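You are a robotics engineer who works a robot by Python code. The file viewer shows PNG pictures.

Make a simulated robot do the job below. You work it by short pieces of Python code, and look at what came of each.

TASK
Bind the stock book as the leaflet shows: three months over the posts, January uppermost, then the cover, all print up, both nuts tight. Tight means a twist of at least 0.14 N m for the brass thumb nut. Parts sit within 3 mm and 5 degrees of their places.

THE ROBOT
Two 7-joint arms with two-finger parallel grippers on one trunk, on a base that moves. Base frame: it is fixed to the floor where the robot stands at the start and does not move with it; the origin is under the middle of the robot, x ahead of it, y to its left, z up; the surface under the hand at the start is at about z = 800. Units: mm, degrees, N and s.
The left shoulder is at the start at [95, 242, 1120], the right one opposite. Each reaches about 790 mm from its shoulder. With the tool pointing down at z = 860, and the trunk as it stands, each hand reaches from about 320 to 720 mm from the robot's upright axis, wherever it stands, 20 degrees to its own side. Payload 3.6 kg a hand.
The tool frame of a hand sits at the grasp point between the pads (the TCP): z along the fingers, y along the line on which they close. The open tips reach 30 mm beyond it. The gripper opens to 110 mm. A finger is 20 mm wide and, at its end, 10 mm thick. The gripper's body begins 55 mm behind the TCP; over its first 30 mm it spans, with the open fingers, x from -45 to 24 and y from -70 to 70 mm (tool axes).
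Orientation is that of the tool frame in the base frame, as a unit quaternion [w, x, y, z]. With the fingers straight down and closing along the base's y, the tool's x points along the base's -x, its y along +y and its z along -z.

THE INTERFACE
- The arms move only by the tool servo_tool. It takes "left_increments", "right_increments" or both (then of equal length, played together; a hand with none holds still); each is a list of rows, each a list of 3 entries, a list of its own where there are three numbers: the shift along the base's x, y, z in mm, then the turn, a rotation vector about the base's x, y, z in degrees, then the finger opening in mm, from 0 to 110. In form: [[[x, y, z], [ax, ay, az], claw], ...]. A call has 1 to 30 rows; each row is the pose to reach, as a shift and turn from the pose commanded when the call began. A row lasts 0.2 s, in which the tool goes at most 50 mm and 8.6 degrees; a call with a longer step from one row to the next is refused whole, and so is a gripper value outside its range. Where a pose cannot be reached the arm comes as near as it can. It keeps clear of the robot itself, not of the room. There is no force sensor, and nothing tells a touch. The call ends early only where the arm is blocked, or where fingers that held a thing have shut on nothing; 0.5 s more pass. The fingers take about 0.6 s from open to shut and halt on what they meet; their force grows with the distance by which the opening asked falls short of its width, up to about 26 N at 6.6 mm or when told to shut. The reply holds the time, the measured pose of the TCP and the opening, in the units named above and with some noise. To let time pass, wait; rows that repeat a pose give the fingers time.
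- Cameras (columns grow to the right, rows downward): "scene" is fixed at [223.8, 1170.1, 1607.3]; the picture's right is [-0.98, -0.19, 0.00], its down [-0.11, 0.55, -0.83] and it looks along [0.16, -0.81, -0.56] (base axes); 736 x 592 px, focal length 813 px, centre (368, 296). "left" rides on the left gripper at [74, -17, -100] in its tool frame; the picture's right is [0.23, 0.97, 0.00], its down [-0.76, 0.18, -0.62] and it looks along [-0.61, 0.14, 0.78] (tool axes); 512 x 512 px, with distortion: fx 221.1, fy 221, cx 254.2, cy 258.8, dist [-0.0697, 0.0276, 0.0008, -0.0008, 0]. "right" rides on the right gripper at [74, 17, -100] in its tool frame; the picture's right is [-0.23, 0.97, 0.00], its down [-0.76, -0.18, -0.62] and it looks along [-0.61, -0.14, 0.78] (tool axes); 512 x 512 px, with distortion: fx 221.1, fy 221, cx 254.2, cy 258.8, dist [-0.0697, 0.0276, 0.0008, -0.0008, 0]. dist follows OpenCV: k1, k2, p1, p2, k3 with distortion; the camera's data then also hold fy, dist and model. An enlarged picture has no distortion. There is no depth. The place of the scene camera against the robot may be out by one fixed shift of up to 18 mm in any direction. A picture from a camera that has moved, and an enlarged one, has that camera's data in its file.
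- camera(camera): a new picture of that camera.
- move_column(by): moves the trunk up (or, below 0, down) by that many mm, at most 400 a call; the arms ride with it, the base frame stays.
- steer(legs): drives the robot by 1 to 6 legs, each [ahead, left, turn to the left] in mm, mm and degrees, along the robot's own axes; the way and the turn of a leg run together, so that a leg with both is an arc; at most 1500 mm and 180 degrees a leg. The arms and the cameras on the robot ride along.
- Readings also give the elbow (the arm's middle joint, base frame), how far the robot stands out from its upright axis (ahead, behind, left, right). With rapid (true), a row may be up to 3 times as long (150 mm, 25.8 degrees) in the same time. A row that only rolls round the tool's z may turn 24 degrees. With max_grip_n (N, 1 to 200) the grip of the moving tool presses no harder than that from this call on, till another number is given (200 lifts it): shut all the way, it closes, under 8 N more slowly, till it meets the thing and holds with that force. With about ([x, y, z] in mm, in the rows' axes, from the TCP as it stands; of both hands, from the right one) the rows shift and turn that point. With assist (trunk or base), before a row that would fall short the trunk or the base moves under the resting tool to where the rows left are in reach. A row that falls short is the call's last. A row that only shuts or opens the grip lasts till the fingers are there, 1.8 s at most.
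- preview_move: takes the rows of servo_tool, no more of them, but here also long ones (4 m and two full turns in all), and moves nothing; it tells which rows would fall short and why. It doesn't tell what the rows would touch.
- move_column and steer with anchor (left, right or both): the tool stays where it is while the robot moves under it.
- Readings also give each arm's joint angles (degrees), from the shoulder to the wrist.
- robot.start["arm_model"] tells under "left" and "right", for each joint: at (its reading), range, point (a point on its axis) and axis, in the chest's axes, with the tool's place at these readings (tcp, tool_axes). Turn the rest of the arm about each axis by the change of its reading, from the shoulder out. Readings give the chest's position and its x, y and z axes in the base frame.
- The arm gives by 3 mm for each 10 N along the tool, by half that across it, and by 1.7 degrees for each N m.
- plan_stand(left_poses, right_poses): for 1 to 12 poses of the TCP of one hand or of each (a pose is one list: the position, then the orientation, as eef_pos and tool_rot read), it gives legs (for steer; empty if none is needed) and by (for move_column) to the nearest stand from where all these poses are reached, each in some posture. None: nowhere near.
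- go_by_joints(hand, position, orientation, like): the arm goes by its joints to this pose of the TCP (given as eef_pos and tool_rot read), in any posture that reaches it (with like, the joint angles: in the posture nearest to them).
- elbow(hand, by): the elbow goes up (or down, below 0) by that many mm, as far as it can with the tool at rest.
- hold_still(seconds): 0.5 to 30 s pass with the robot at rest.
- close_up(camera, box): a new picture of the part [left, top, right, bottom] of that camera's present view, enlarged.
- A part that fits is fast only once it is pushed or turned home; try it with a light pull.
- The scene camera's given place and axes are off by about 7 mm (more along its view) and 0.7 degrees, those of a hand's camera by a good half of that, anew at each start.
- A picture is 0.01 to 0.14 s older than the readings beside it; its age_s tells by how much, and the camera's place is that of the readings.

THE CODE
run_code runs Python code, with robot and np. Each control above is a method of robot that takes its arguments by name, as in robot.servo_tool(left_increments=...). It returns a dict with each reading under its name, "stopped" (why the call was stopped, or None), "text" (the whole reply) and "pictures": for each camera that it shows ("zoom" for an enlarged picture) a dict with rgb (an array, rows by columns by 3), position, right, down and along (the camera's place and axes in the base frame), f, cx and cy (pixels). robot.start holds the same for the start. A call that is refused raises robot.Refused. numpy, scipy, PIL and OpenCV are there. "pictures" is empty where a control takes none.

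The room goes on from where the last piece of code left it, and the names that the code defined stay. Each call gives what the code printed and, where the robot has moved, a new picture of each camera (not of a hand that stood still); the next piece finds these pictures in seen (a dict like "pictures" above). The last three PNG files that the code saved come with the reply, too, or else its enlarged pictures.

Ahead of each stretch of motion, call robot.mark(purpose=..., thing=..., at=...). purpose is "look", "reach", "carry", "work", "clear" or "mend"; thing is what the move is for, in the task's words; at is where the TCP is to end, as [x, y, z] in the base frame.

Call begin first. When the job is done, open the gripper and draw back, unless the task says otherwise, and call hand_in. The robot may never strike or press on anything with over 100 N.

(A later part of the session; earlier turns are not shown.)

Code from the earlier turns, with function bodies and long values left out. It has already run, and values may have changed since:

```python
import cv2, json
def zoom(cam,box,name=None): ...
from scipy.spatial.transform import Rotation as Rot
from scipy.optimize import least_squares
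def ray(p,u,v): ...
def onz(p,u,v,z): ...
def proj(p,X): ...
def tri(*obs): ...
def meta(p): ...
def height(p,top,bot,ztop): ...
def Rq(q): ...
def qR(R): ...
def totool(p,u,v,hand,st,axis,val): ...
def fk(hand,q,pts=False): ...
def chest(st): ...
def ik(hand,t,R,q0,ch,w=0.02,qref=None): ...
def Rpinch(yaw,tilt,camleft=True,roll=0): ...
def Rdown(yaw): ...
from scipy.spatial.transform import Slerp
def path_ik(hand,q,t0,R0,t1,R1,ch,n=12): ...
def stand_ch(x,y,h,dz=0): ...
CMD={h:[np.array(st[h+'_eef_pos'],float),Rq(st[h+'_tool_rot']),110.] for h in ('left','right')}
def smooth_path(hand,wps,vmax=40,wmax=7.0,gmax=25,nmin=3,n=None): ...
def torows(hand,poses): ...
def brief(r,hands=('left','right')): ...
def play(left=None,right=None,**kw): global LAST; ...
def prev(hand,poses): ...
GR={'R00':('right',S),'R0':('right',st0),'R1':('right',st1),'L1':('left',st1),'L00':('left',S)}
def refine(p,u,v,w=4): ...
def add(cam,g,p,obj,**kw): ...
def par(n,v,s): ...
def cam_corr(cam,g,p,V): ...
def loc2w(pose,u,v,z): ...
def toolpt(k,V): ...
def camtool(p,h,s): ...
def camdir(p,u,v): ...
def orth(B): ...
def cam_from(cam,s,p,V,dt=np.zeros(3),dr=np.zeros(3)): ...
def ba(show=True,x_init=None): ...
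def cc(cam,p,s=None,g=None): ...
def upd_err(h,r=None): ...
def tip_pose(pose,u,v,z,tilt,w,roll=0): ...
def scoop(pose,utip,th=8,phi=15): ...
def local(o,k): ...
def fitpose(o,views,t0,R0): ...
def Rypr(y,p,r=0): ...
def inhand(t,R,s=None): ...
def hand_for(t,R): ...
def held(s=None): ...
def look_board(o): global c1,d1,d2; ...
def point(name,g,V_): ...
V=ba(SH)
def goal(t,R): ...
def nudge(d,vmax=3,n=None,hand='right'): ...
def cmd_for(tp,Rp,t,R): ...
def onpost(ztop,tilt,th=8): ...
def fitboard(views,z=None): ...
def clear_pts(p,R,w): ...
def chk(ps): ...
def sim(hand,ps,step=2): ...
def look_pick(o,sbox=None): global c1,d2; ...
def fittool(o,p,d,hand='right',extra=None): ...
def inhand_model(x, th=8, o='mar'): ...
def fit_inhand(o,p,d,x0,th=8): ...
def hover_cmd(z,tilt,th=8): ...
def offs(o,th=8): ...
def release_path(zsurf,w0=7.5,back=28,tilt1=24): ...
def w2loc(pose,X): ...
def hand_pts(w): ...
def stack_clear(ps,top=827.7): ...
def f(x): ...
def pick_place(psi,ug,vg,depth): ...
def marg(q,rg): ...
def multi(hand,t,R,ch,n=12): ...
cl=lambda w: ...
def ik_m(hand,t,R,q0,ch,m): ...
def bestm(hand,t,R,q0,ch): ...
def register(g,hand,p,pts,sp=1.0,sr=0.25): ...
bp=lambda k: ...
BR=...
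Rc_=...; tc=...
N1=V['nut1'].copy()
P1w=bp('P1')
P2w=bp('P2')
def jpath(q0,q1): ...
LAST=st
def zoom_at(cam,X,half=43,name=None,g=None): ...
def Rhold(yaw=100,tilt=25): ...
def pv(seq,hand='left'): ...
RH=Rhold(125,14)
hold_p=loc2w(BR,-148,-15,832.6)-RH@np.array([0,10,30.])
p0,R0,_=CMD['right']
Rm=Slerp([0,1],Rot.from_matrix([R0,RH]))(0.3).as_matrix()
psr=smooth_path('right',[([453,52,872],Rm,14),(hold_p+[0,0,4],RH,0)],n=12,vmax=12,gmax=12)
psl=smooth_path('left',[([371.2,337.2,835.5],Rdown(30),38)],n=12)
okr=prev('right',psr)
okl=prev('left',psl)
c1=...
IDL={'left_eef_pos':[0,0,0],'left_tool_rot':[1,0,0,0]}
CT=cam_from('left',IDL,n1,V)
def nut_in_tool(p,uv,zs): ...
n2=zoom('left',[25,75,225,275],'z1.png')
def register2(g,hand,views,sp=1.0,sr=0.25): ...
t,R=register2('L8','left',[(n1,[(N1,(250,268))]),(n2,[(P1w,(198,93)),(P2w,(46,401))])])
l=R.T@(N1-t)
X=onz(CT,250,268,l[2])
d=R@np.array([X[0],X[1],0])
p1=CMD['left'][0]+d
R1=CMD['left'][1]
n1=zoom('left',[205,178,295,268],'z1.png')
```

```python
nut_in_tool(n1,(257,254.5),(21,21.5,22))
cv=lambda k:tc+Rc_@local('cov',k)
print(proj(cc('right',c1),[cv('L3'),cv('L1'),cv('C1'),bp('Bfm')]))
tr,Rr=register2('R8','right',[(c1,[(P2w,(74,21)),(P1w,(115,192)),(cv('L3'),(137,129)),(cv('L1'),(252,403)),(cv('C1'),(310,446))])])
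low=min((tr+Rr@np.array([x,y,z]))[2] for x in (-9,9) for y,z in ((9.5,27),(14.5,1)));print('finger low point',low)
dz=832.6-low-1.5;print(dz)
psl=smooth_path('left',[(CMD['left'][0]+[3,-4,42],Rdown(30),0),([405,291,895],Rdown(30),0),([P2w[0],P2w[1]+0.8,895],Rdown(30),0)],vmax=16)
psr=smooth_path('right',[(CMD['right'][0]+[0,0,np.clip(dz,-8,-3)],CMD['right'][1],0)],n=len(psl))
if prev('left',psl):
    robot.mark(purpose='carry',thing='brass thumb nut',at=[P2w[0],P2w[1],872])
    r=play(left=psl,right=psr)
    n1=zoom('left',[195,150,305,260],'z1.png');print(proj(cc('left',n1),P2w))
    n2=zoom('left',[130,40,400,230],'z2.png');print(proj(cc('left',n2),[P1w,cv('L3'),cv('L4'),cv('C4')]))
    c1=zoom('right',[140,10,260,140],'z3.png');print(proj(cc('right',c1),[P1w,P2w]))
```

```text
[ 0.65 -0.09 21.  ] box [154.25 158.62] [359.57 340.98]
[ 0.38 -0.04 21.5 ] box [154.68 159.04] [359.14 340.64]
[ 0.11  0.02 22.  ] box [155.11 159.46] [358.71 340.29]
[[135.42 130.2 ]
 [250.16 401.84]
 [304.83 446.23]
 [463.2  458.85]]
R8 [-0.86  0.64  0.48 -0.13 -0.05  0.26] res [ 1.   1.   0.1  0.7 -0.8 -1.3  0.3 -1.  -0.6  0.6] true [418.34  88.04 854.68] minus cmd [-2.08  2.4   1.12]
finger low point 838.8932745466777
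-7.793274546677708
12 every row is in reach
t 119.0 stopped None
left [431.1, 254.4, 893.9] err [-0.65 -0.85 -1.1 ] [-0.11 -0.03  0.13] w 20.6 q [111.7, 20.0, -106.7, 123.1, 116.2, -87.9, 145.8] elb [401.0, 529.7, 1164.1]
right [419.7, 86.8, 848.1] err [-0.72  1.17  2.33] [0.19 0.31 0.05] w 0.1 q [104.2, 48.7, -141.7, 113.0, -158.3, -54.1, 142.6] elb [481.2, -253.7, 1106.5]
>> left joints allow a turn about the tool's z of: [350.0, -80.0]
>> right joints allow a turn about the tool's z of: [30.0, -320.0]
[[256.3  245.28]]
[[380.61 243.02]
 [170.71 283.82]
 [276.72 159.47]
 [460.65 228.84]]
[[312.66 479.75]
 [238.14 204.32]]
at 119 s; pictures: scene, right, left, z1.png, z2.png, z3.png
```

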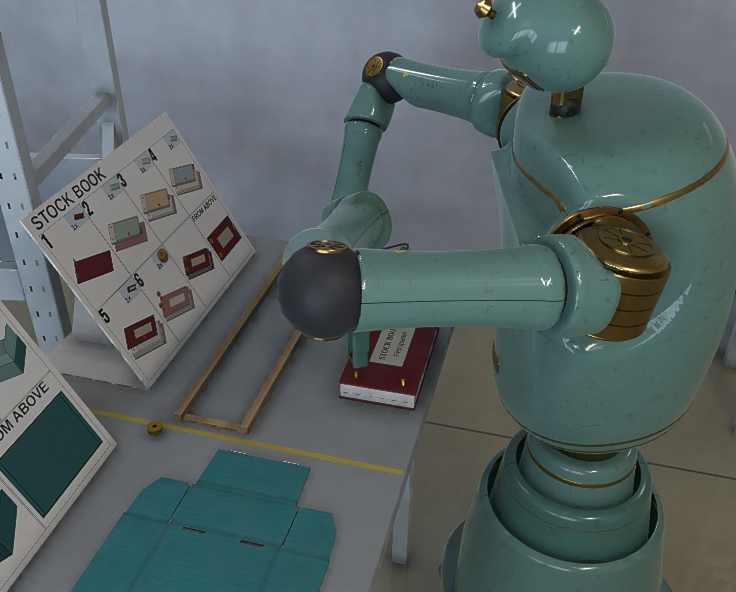

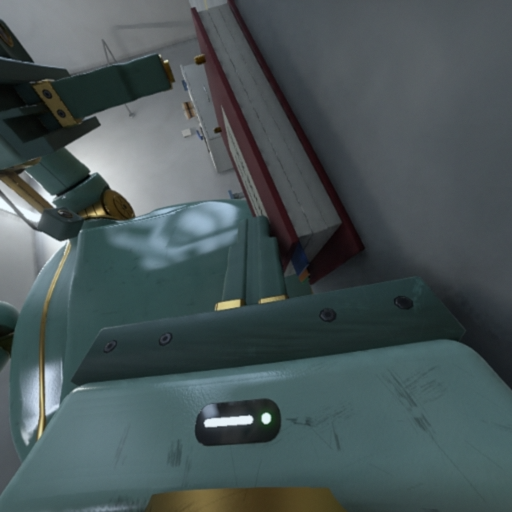

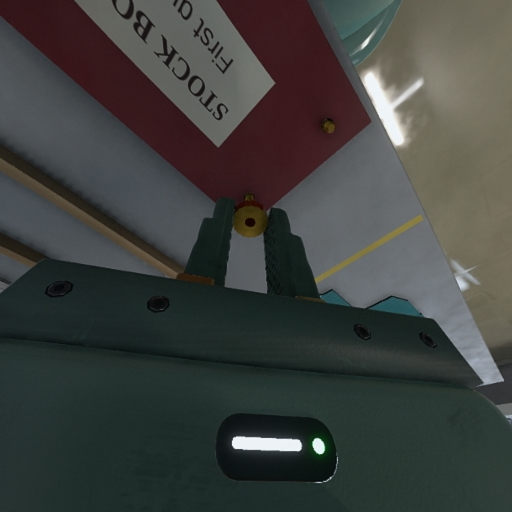

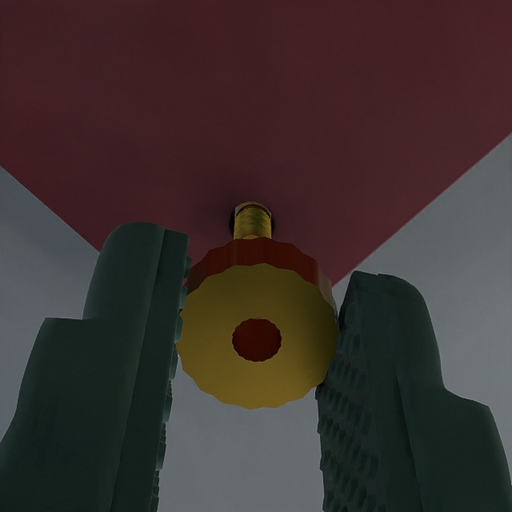

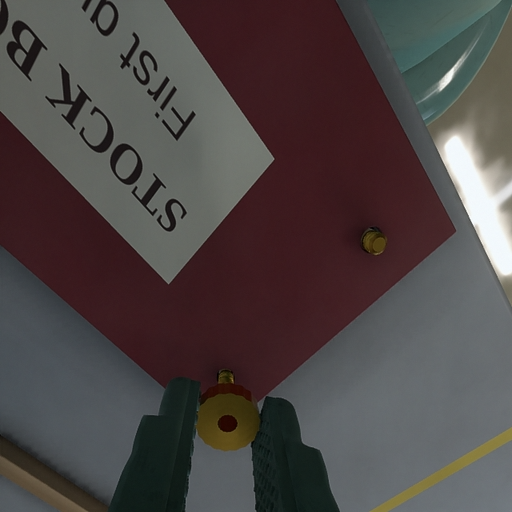

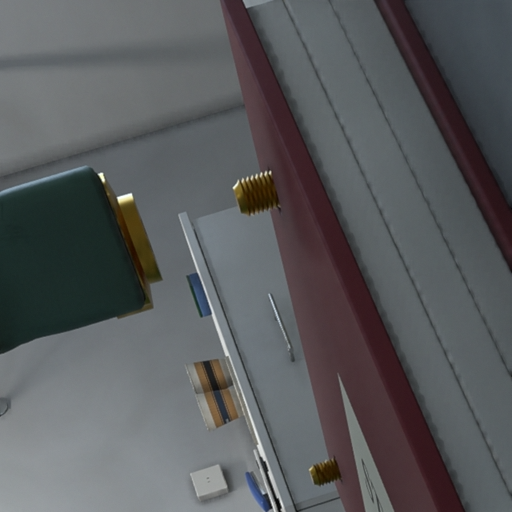

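```python
d2=zoom('scene',[320,310,443,409],'z1.png')
n3=zoom('left',[260,65,345,150],'z2.png');print(proj(cc('left',n3),[P1w,cv('L4')]))
c2=zoom('right',[225,175,325,275],'z3.png')
```

```text
[[421.09 370.88]
 [103.52 115.48]]
at 119 s; pictures: z1.png, z2.png, z3.png
```

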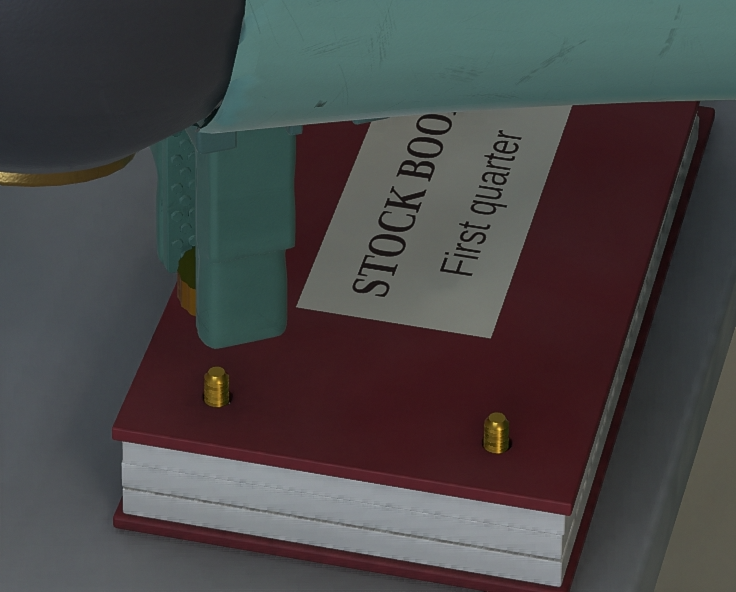

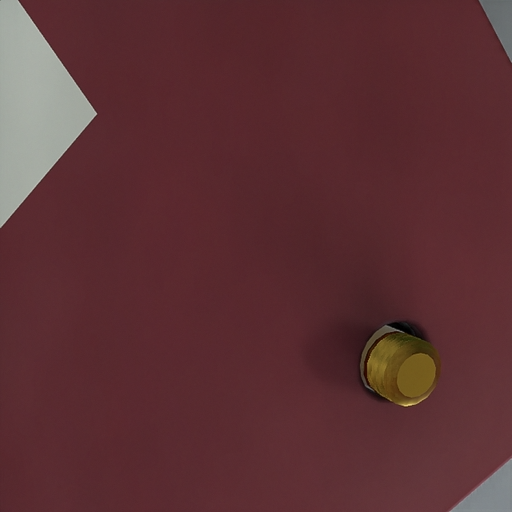

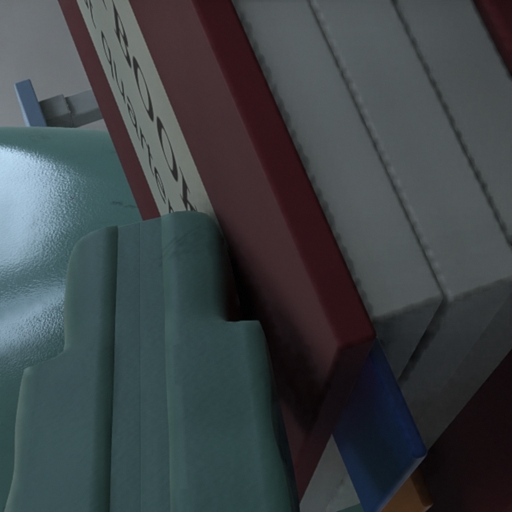

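```python
NT=np.array([0.35,0,21.5])   # nut's top centre in the tool frame
t,R=register2('L9','left',[(n3,[(P1w,(416.5,375)),(cv('L4'),(98,114))]),(n2,[(cv('L3'),(168.5,284.5)),(cv('C4'),(456,232))])])
nb=t+R@(NT+[0,0,12]);print('nut bottom',nb,'off',nb-P2w,'axis',R[:,2].round(4).tolist())
print('post side check',proj(cc('left',n1,g='L9'),[P2w-[0,0,3]]))
tr,Rr=register2('R9','right',[(c1,[(P2w,(236,200)),(P1w,(310,476)),(cv('L3'),(338,374))]),(c2,[(cv('C1'),(339,348))])])
print('finger low',min((tr+Rr@np.array([x,y,z]))[2] for x in (-9,9) for y,z in ((9.5,27),(14.5,1))))
C=cc('right',c1,g='R9');print('collar predicted',proj(C,nb),'seen (147,237)')
o,d=ray(C,147,237);X=o+d*((nb-o)@d);print('right cam says',X-P2w)
off=((nb+X)/2-P2w);print(off)
p1=CMD['left'][0]-off+[0,0,1.5]
robot.mark(purpose='carry',thing='brass thumb nut',at=p1.tolist())
r=play(left=smooth_path('left',[(p1,CMD['left'][1],0)],vmax=6))
def look_nut(box_r=[160,15,245,100]):
    global n2,c1,d2
    n2=zoom('left',[130,40,400,230],'z2.png');print(proj(cc('left',n2),[P1w,cv('L3'),cv('L4'),cv('C4')]))
    c1=zoom('right',box_r,'z3.png');print(proj(cc('right',c1,g='R9'),[P1w,P2w]))
    d2=zoom('scene',[320,310,443,409],'z1.png')
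look_nut()
```

```text
L9 [-0.57  0.6  -0.56  0.13  0.04  0.31] res [-0.6 -0.7  0.1  1.1 -0.1 -0.5  1.9 -1.1] true [430.53 255.   893.34] minus cmd [-1.23 -0.25 -1.66]
nut bottom [430.22 254.83 859.84] off [-1.53  0.38 19.66] axis [-0.0002, 0.0003, -1.0]
post side check [[250.55 238.64]]
R9 [ 0.03 -0.58  0.74 -0.25 -0.14  0.12] res [ 0.8  0.6  0.8  0.8 -1.2 -1.7 -0.1  0.3] true [419.73  86.22 848.84] minus cmd [-0.69  0.58  3.08]
finger low 833.0848984300947
collar predicted [[150.2  235.42]] seen (147,237)
right cam says [-1.61  0.33 20.41]
[-1.57  0.36 20.03]
t 120.6 stopped None
left [433.5, 255.5, 875.8] err [ 0.18  0.61 -0.67] [-0.11 -0.03  0.02] w 20.6 q [109.2, 19.7, -108.0, 122.1, 112.8, -86.9, 145.5] elb [402.9, 528.8, 1152.7]
>> left joints allow a turn about the tool's z of: [350.0, -30.0]
[[403.77 240.99]
 [165.5  287.53]
 [285.86 145.24]
 [493.77 224.76]]
[[325.68 698.4 ]
 [212.74 277.26]]
at 121 s; pictures: scene, left, z2.png, z3.png, z1.png
```

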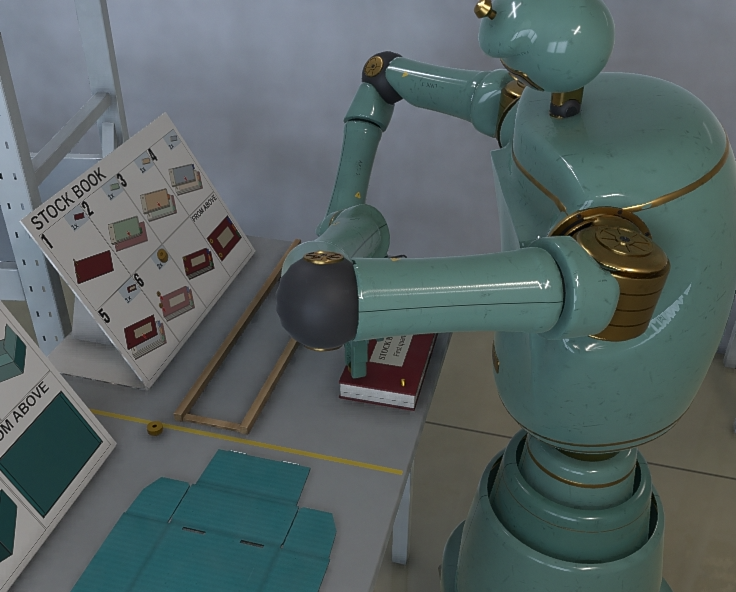

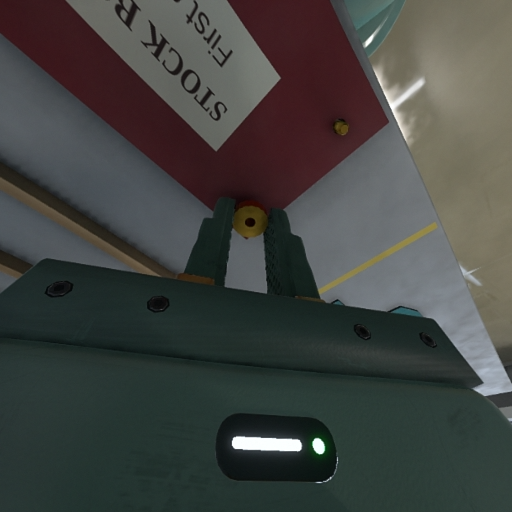

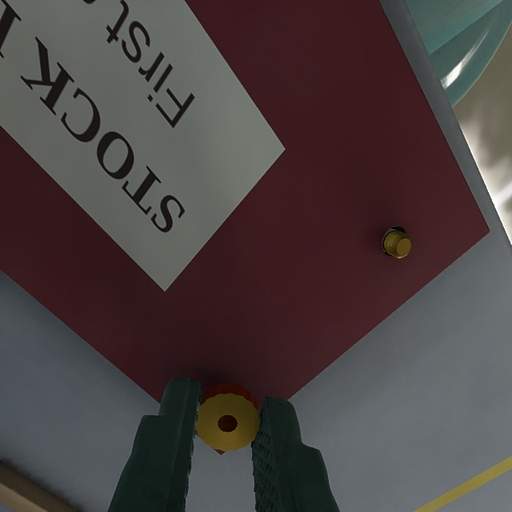

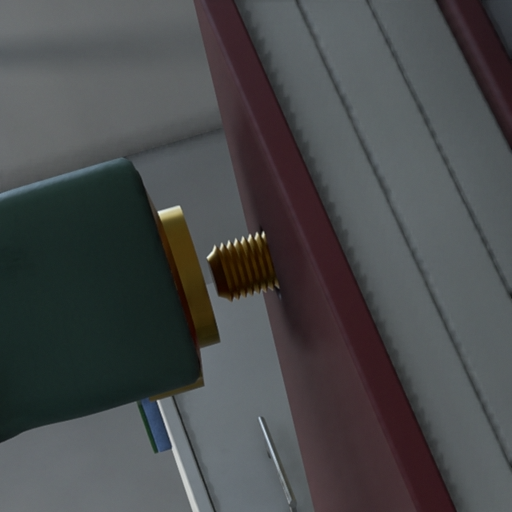

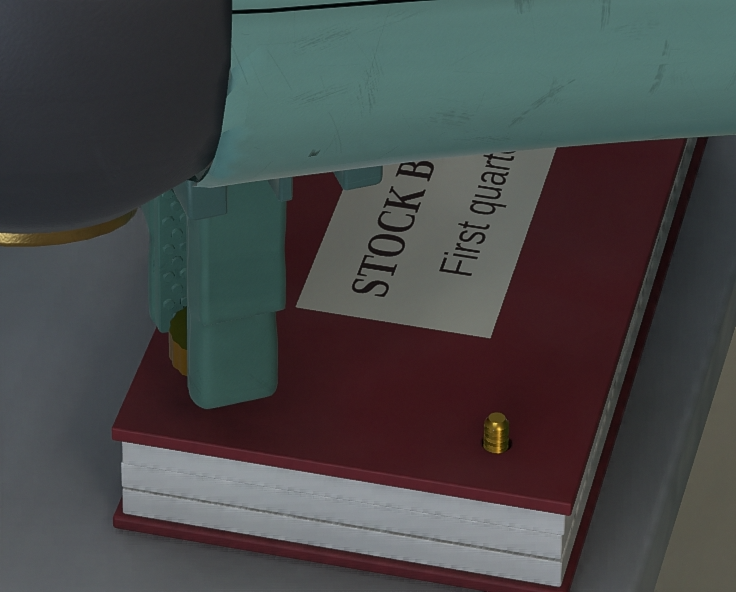

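```python
t,R=register2('L10','left',[(n2,[(P1w,(403,246.5)),(cv('L4'),(285.5,149)),(cv('L3'),(164.5,291.5)),(cv('C4'),(490,231))])])
nb=t+R@(NT+[0,0,12]);print('off',nb-P2w)
C=cc('right',c1,g='R9');o,d=ray(C,199.7,274.7);X=o+d*((nb-o)@d);print('right cam says',X-P2w)
off=(nb+X)/2-P2w
pa=CMD['left'][0]-[off[0],off[1],0.8];pb=CMD['left'][0]-off-[0,0,3.5]
R1=CMD['left'][1]
robot.mark(purpose='carry',thing='brass thumb nut',at=pb.tolist())
r=play(left=[(pa,R1,0),(pa*0.55+pb*0.45,R1,0),(pa*0.15+pb*0.85,R1,0),(pb,R1,0)])
look_nut()
```

```text
L10 [-0.96 -0.43 -0.19  0.03  0.07  0.2 ] res [-0.6 -0.4 -0.3  1.   0.3 -0.4  0.9 -0.7] true [432.54 255.07 875.61] minus cmd [-0.78  0.18 -0.86]
off [0.46 0.4  1.93]
right cam says [0.49 0.4  1.61]
t 121.7 stopped None
left [434.4, 255.3, 871.6] err [1.55 0.81 0.4 ] [-0.11 -0.03  0.02] w 21.0 q [108.7, 19.6, -108.4, 121.9, 112.0, -86.7, 145.4] elb [403.6, 529.0, 1148.8]
>> left joints allow a turn about the tool's z of: [350.0, -30.0]
[[412.15 240.79]
 [166.   288.7 ]
 [290.68 141.67]
 [504.69 224.06]]
[[325.68 698.4 ]
 [212.74 277.26]]
at 122 s; pictures: scene, left, z2.png, z3.png, z1.png
```

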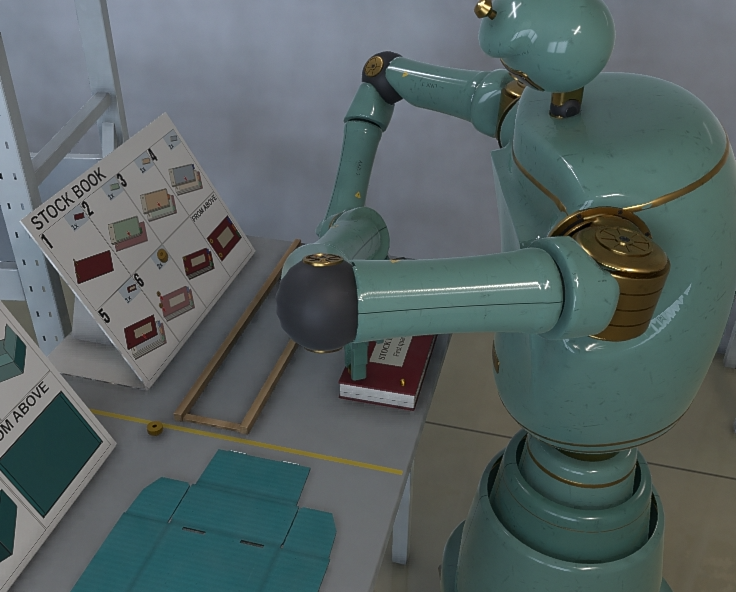

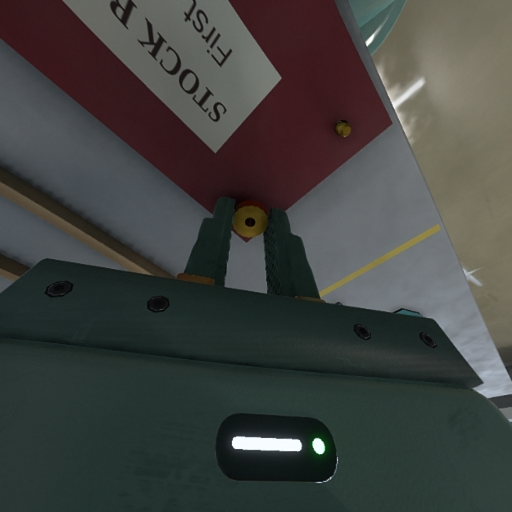

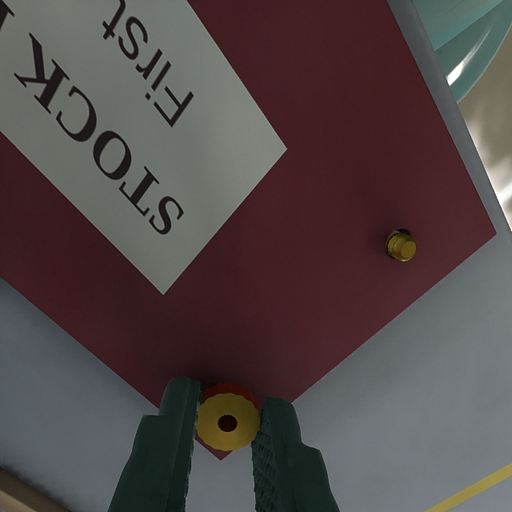

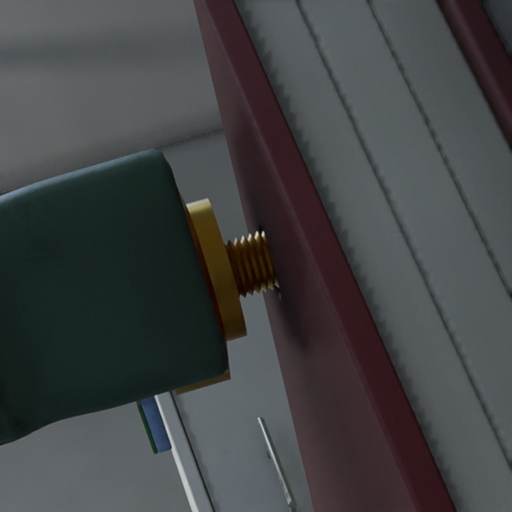

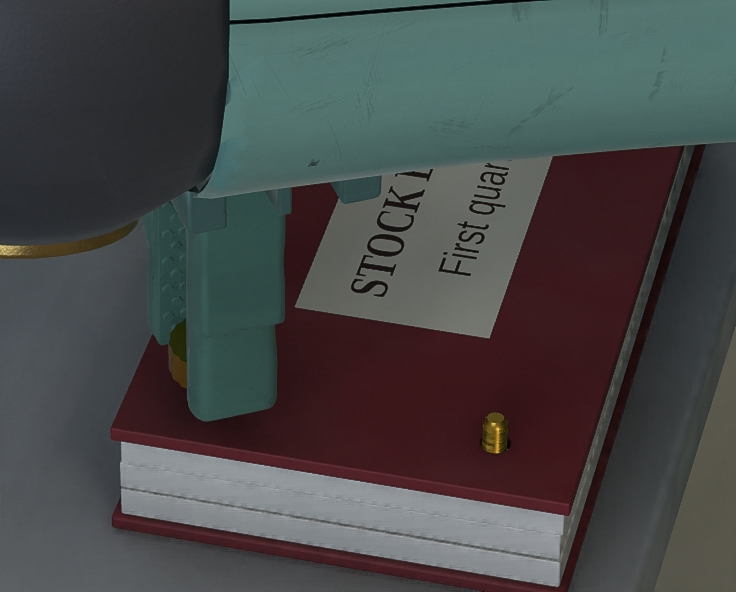

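```python
YAWL=30.
def turn(deg,dz=0,w=None,step=22,dxy=(0,0),**kw):
    global YAWL
    n=max(3,int(np.ceil(abs(deg)/step))+2)
    v=np.ones(n);v[[0,-1]]=0.35
    if n>4: v[[1,-2]]=0.7
    s=np.cumsum(v)/v.sum();p0,R0,g=CMD['left'];g=g if w is None else w
    ps=[(p0+np.array([dxy[0],dxy[1],dz])*k,Rdown(YAWL+deg*k),g) for k in s]
    rows=[[(p-p0).tolist(),[0,0,float(deg*k)],float(g)] for (p,_,_),k in zip(ps,s)]
    return run_left(rows,ps[-1],deg,**kw)
def run_left(rows,last,deg,**kw):
    global LAST,YAWL
    r=robot.servo_tool(left_increments=rows,**kw);LAST=r;CMD['left']=[np.array(last[0],float),last[1],last[2]];YAWL+=deg
    brief(r);return r
robot.mark(purpose='work',thing='brass thumb nut',at=(CMD['left'][0]-[0,0,5]).tolist())
try: r=turn(-120,-0.5)
except robot.Refused as e: print('refused',e)
look_nut()
n1=zoom('left',[205,178,295,268],'z2.png')
```

```text
t 123.7 stopped None
left [433.6, 253.7, 870.4] err [ 0.75 -0.79 -0.3 ] [0.   0.   0.16] w 20.9 q [95.3, 22.2, -95.4, 121.9, 113.5, -104.6, 31.5] elb [398.2, 542.6, 1082.9]
right [421.8, 86.6, 847.2] err [1.38 0.97 1.43] [0.24 0.15 0.06] w 0.1 q [104.6, 48.9, -141.7, 113.3, -158.4, -53.8, 142.6] elb [482.9, -256.1, 1109.6]
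>> left joints allow a turn about the tool's z of: [230.0, -150.0]
[[ 11.14 355.67]
 [175.33 477.11]
 [ 51.88 449.43]
 [-60.95 270.44]]
[[325.68 698.4 ]
 [212.74 277.26]]
at 124 s; pictures: scene, left, z3.png, z1.png, z2.png
```

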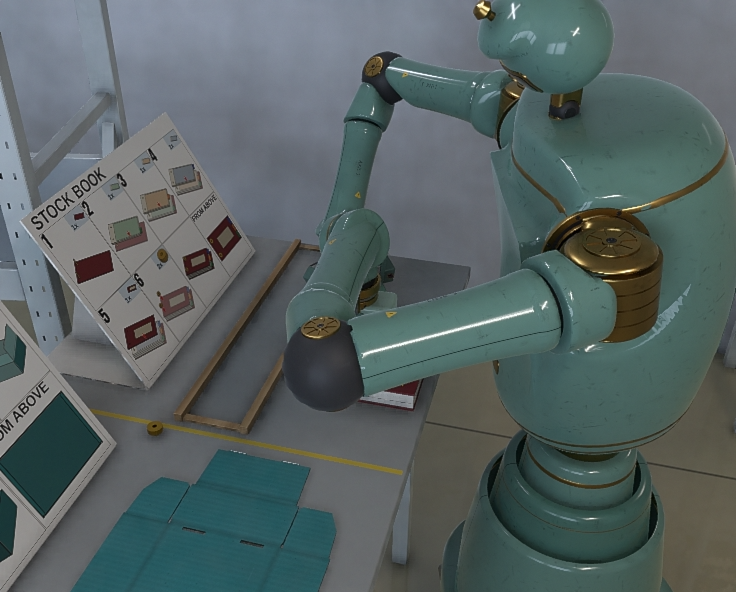

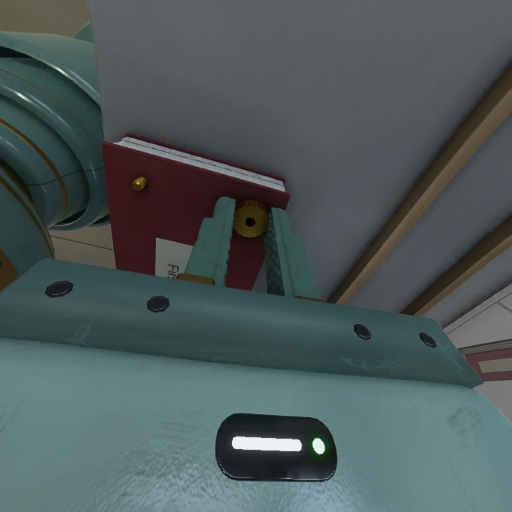

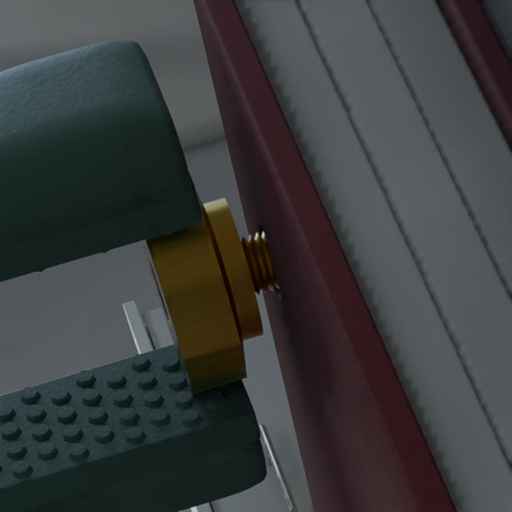

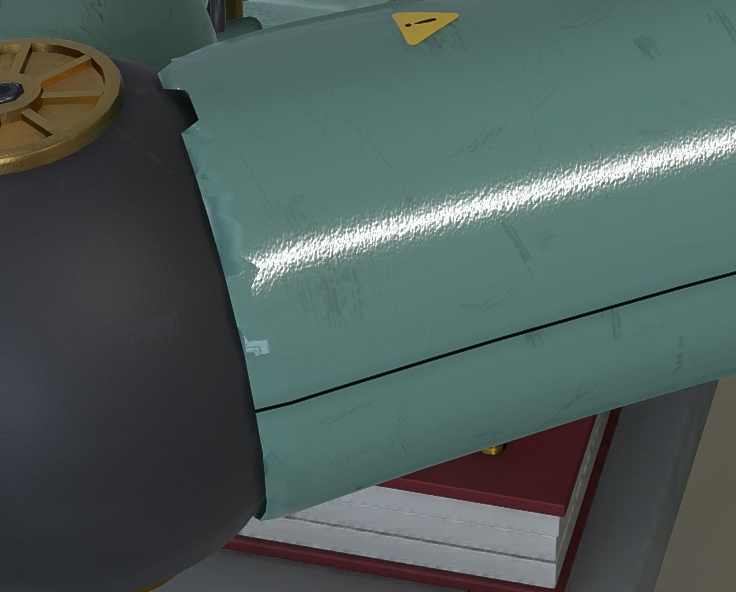

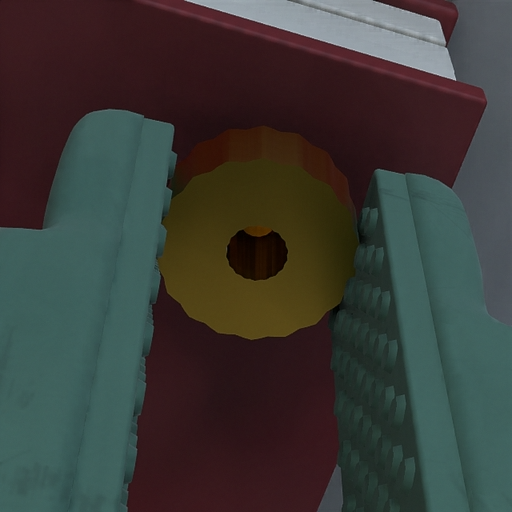

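```python
nA=n1
r=turn(-200,-4.0)
c1=zoom('right',[160,15,245,100],'z3.png')
n1=zoom('left',[205,178,295,268],'z2.png')
```

```text
t 126.4 stopped None
left [435.5, 255.3, 868.0] err [2.65 0.81 1.3 ] [ 0.   0.  -0.2] w 20.7 q [69.6, 19.2, -70.6, 121.8, 124.0, -144.8, -151.5] elb [361.7, 517.9, 964.3]
right [421.8, 86.3, 847.2] err [1.38 0.67 1.43] [0.09 0.11 0.06] w 0.1 q [104.6, 48.9, -141.8, 113.2, -158.4, -53.9, 142.6] elb [482.9, -256.1, 1109.6]
>> left joints allow a turn about the tool's z of: [30.0, -350.0]
at 126 s; pictures: scene, left, z3.png, z2.png
```

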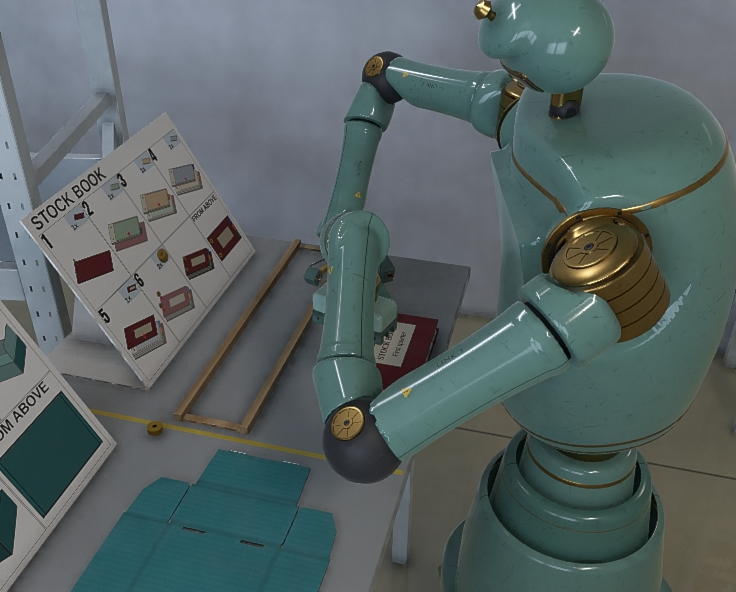

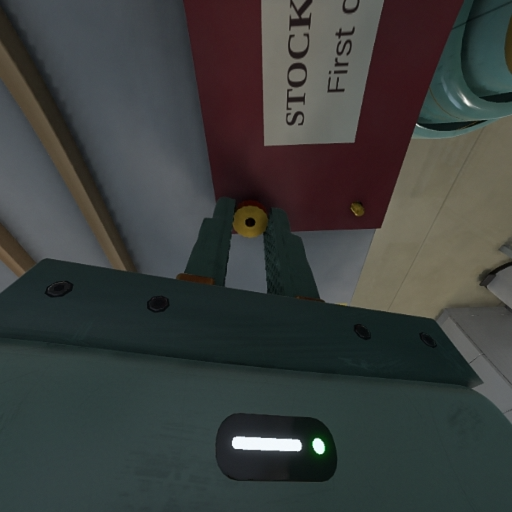

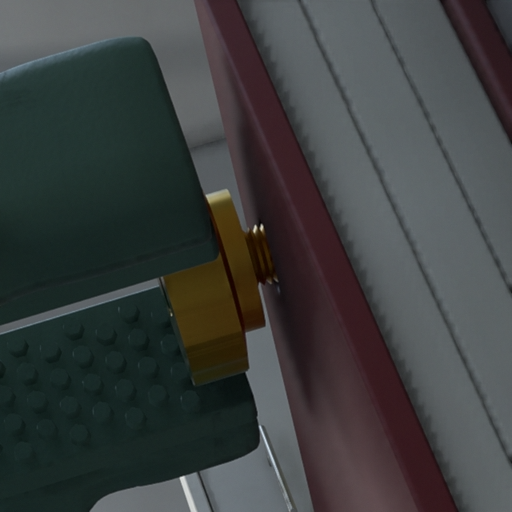

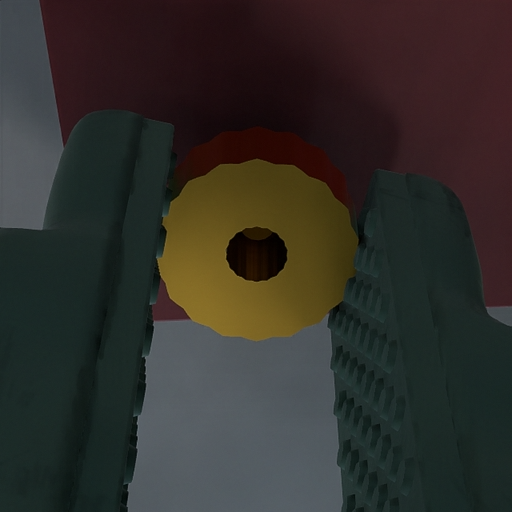

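```python
nB=n1;cB=c1
def spin_rows(deg,d,g,step=22.5):
    n=max(3,int(np.ceil(abs(deg)/step))+2)
    v=np.ones(n);v[[0,-1]]=0.35
    if n>4: v[[1,-2]]=0.7
    s=np.cumsum(v)/v.sum()
    return [[(np.array(d,float)*k).tolist(),[0,0,float(deg*k)],float(g)] for k in s]
def unwind(to,d=(0,0,0),w=34):
    deg=to-YAWL;d=np.array(d,float)
    rows=[[[0,0,float(d[2])],[0,0,0],w]]+[[[a[0],a[1],float(d[2])],b,c] for a,b,c in spin_rows(deg,d,w)]
    return run_left(rows,(CMD['left'][0]+d,Rdown(to),w),deg)
robot.mark(purpose='work',thing='brass thumb nut',at=(CMD['left'][0]).tolist())
r=unwind(45,(0,0,2.0))
c1=zoom('right',[160,15,245,100],'z3.png')
n1=zoom('left',[205,178,295,268],'z2.png')
n2=zoom('left',[130,40,400,230],'z1.png');print(proj(cc('left',n2),[P1w,cv('L3'),cv('L4'),cv('C4')]))
```

```text
t 130.3 stopped None
left [432.4, 254.4, 868.5] err [-0.45 -0.09 -0.2 ] [0.11 0.04 0.03] w 34.5 q [109.7, 18.9, -110.0, 122.0, 111.6, -84.7, 160.2] elb [405.2, 523.0, 1151.0]
right [421.8, 86.3, 847.2] err [1.38 0.67 1.43] [0.24 0.15 0.06] w 0.1 q [104.3, 48.7, -141.7, 113.0, -158.3, -54.0, 142.6] elb [482.9, -256.1, 1109.6]
>> left joints allow a turn about the tool's z of: [360.0, -60.0]
[[434.75 308.6 ]
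 [194.25 284.37]
 [352.77 183.88]
 [509.38 316.15]]
at 130 s; pictures: scene, left, z3.png, z2.png, z1.png
```

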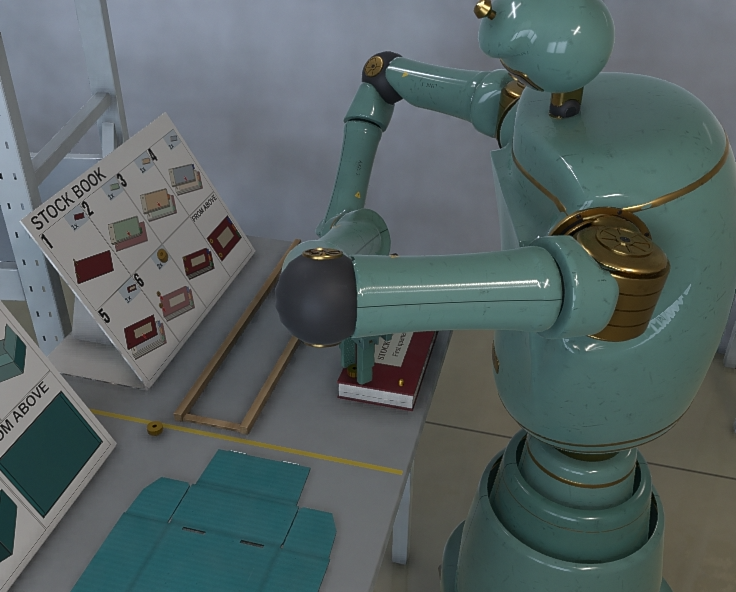

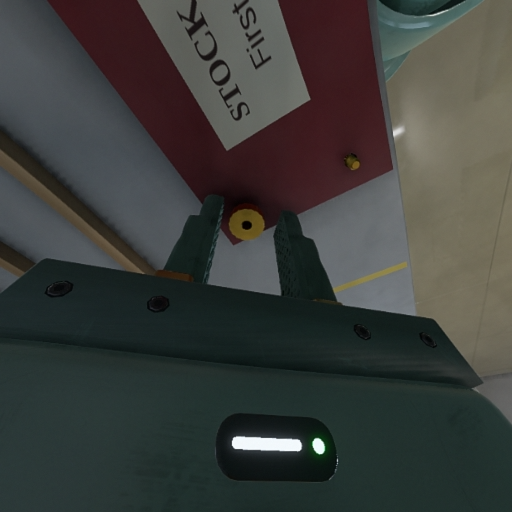

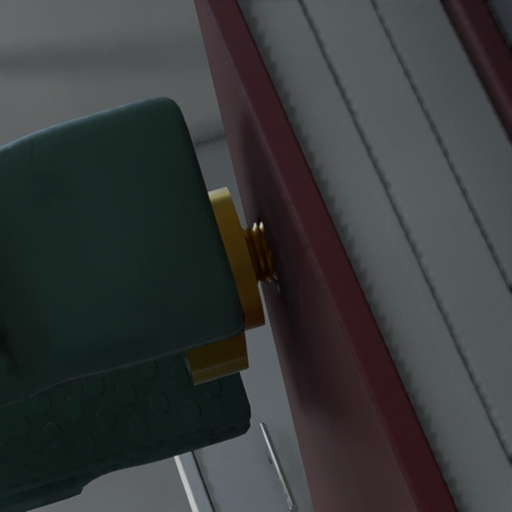

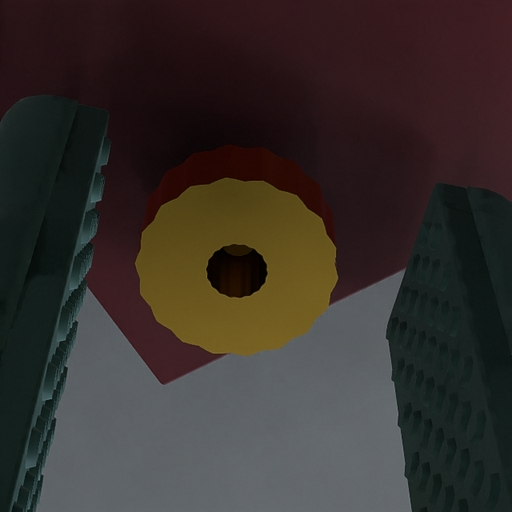

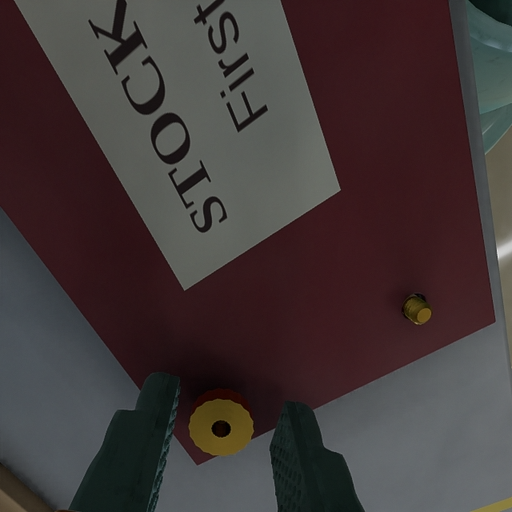

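```python
nut_in_tool(n1,(237,271),(21,22))
def grip_turn(uv,z,to,drift=(0,0),dz=-1.3,zadj=0,**kw):
    CT=cam_from('left',IDL,n1,V);X=onz(CT,*uv,z);d=CMD['left'][1]@np.array([X[0],X[1],0]);d[2]=zadj;print('centre by',d)
    deg=to-YAWL;e=np.array([drift[0],drift[1],dz])
    rows=[[d.tolist(),[0,0,0],27],[d.tolist(),[0,0,0],0]]+[[(d+np.array(a)).tolist(),b,c] for a,b,c in spin_rows(deg,e,0)]
    return run_left(rows,(CMD['left'][0]+d+e,Rdown(to),0),deg,**kw)
robot.mark(purpose='work',thing='brass thumb nut',at=(CMD['left'][0]).tolist())
r=grip_turn((237,271),21.5,-305,drift=(-2.0,-0.4))
c1=zoom('right',[160,15,245,100],'z3.png')
n1=zoom('left',[205,178,295,268],'z2.png')
```

```text
[-1.8  -1.77 21.  ] box [135.09 176.92] [338.57 355.93]
[-2.36 -1.67 22.  ] box [135.95 177.75] [337.72 355.25]
centre by [2.69 0.25 0.  ]
t 134.8 stopped None
left [433.6, 253.4, 867.3] err [ 0.06 -0.94 -0.1 ] [ 0.2   0.11 -0.23] w 20.6 q [67.7, 18.4, -69.2, 121.5, 125.9, -148.9, -164.1] elb [363.4, 514.6, 956.3]
right [421.8, 86.2, 847.3] err [1.38 0.57 1.53] [0.23 0.17 0.22] w 0.1 q [104.5, 48.8, -141.8, 113.1, -158.4, -54.0, 142.6] elb [482.9, -256.1, 1109.6]
>> left joints allow a turn about the tool's z of: [10.0, -360.0]
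at 135 s; pictures: scene, left, z3.png, z2.png
```

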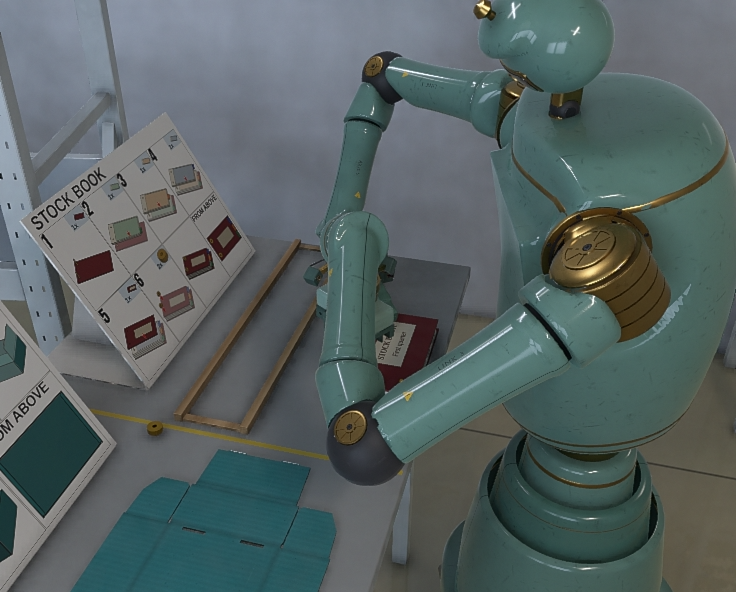

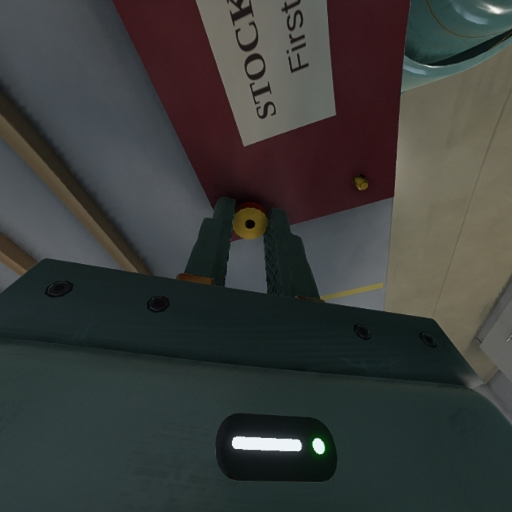

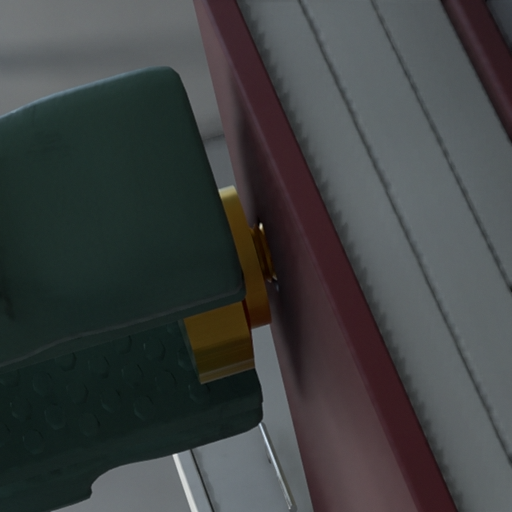

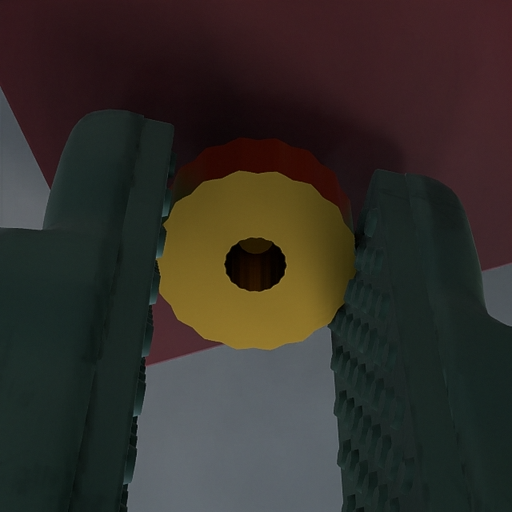

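```python
r=unwind(45,(2.0,0.4,0.3))
n1=zoom('left',[205,178,295,268],'z2.png')
c1=zoom('right',[160,15,245,100],'z3.png')
def find_nut(p,guess=(257,255)):
    im=p['rgb'].astype(float);g=cv2.GaussianBlur(im[:,:,1],(0,0),1.2)
    gx=cv2.Sobel(g,cv2.CV_64F,1,0);gy=cv2.Sobel(g,cv2.CV_64F,0,1);a=np.linspace(0,2*np.pi,90,endpoint=False)
    from scipy.ndimage import map_coordinates as mc
    best=None
    for u in np.arange(guess[0]-45,guess[0]+45.1,1.):
        for v in np.arange(guess[1]-45,guess[1]+45.1,1.):
            x=u+30.3*np.cos(a);y=v+27*np.sin(a);xi=np.round(x).astype(int);yi=np.round(y).astype(int)
            s=np.sqrt(np.maximum(0,gx[yi,xi]*np.cos(a)+gy[yi,xi]*np.sin(a))).sum()
            if best is None or s>best[0]: best=(s,u+0.5,v+0.5)
    return best[1:]
print(find_nut(nA),find_nut(nB),find_nut(n1))
```

```text
t 139.2 stopped None
left [436.7, 255.0, 868.2] err [1.16 0.26 0.5 ] [0.32 0.13 0.28] w 33.5 q [110.5, 18.6, -110.6, 121.3, 111.9, -84.0, 159.4] elb [405.7, 527.1, 1154.5]
right [421.8, 86.2, 847.3] err [1.38 0.57 1.53] [0.23 0.17 0.22] w 0.1 q [104.6, 48.8, -141.8, 113.2, -158.4, -53.9, 142.7] elb [482.9, -256.1, 1109.6]
>> left joints allow a turn about the tool's z of: [360.0, -50.0]
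(np.float64(257.5), np.float64(253.5)) (np.float64(256.5), np.float64(254.5)) (np.float64(266.5), np.float64(250.5))
at 139 s; pictures: scene, left, z2.png, z3.png
```

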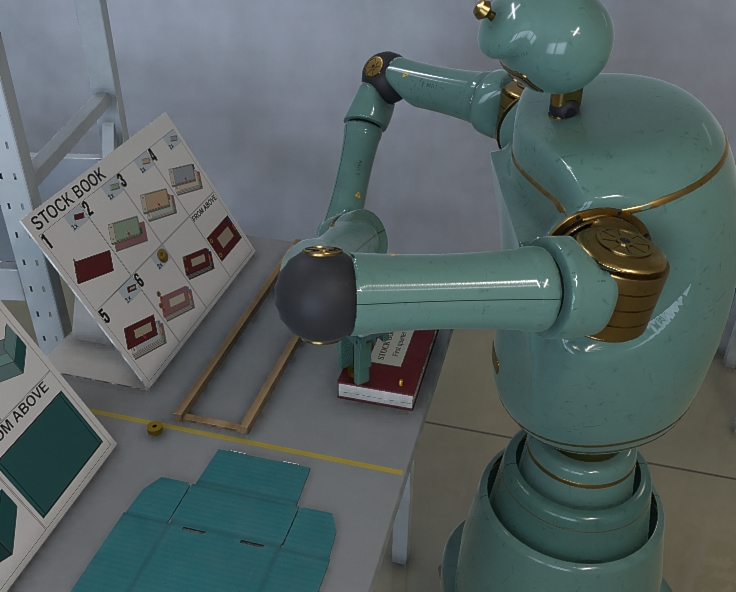

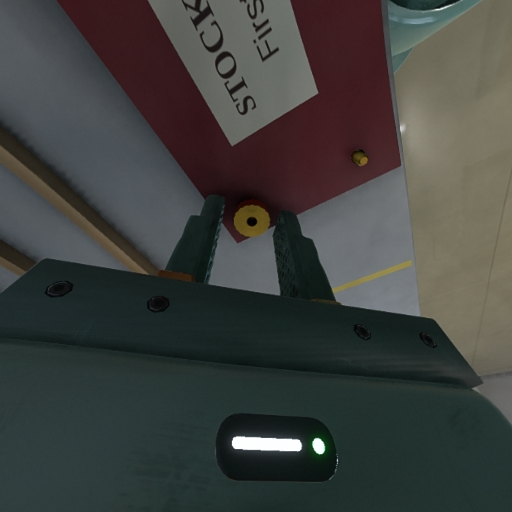

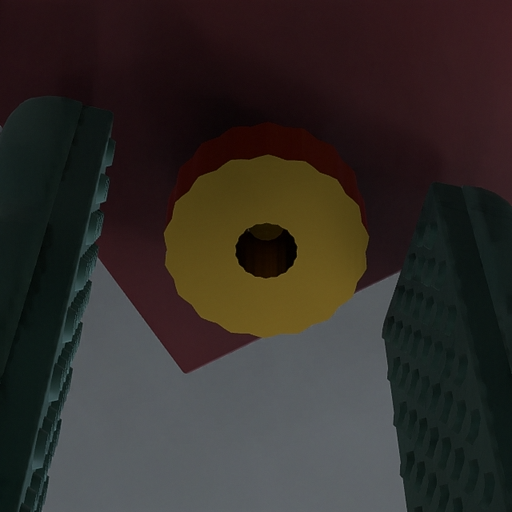

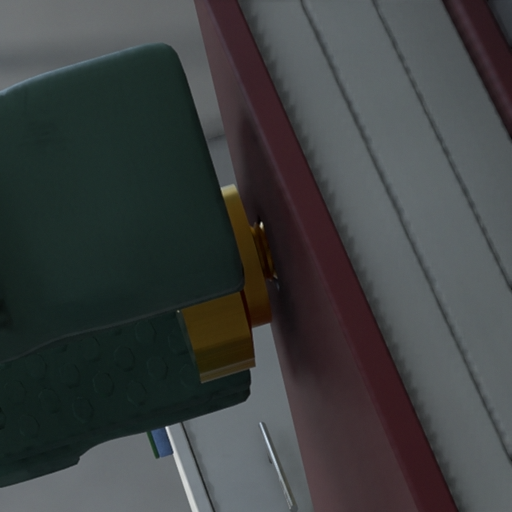

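```python
nPre=n1
r=grip_turn(find_nut(n1),21.5,-305,drift=(-1.0,-0.2),dz=-1.2)
c1=zoom('right',[160,15,245,100],'z3.png')
n1=zoom('left',[205,178,295,268],'z2.png');print(find_nut(n1))
```

```text
centre by [-1.37 -0.16  0.  ]
t 144.1 stopped None
left [434.7, 255.3, 865.4] err [ 1.53  0.92 -1.1 ] [ 0.36 -0.2  -0.08] w 20.6 q [67.9, 19.0, -69.9, 121.9, 124.4, -147.2, -165.2] elb [358.8, 516.4, 960.7]
right [421.5, 86.6, 847.3] err [1.08 0.97 1.53] [0.23 0.17 0.22] w 0.1 q [104.2, 48.7, -141.7, 113.0, -158.3, -54.0, 142.5] elb [482.9, -256.1, 1109.6]
>> left joints allow a turn about the tool's z of: [10.0, -360.0]
(np.float64(256.5), np.float64(257.5))
at 144 s; pictures: scene, left, z3.png, z2.png
```

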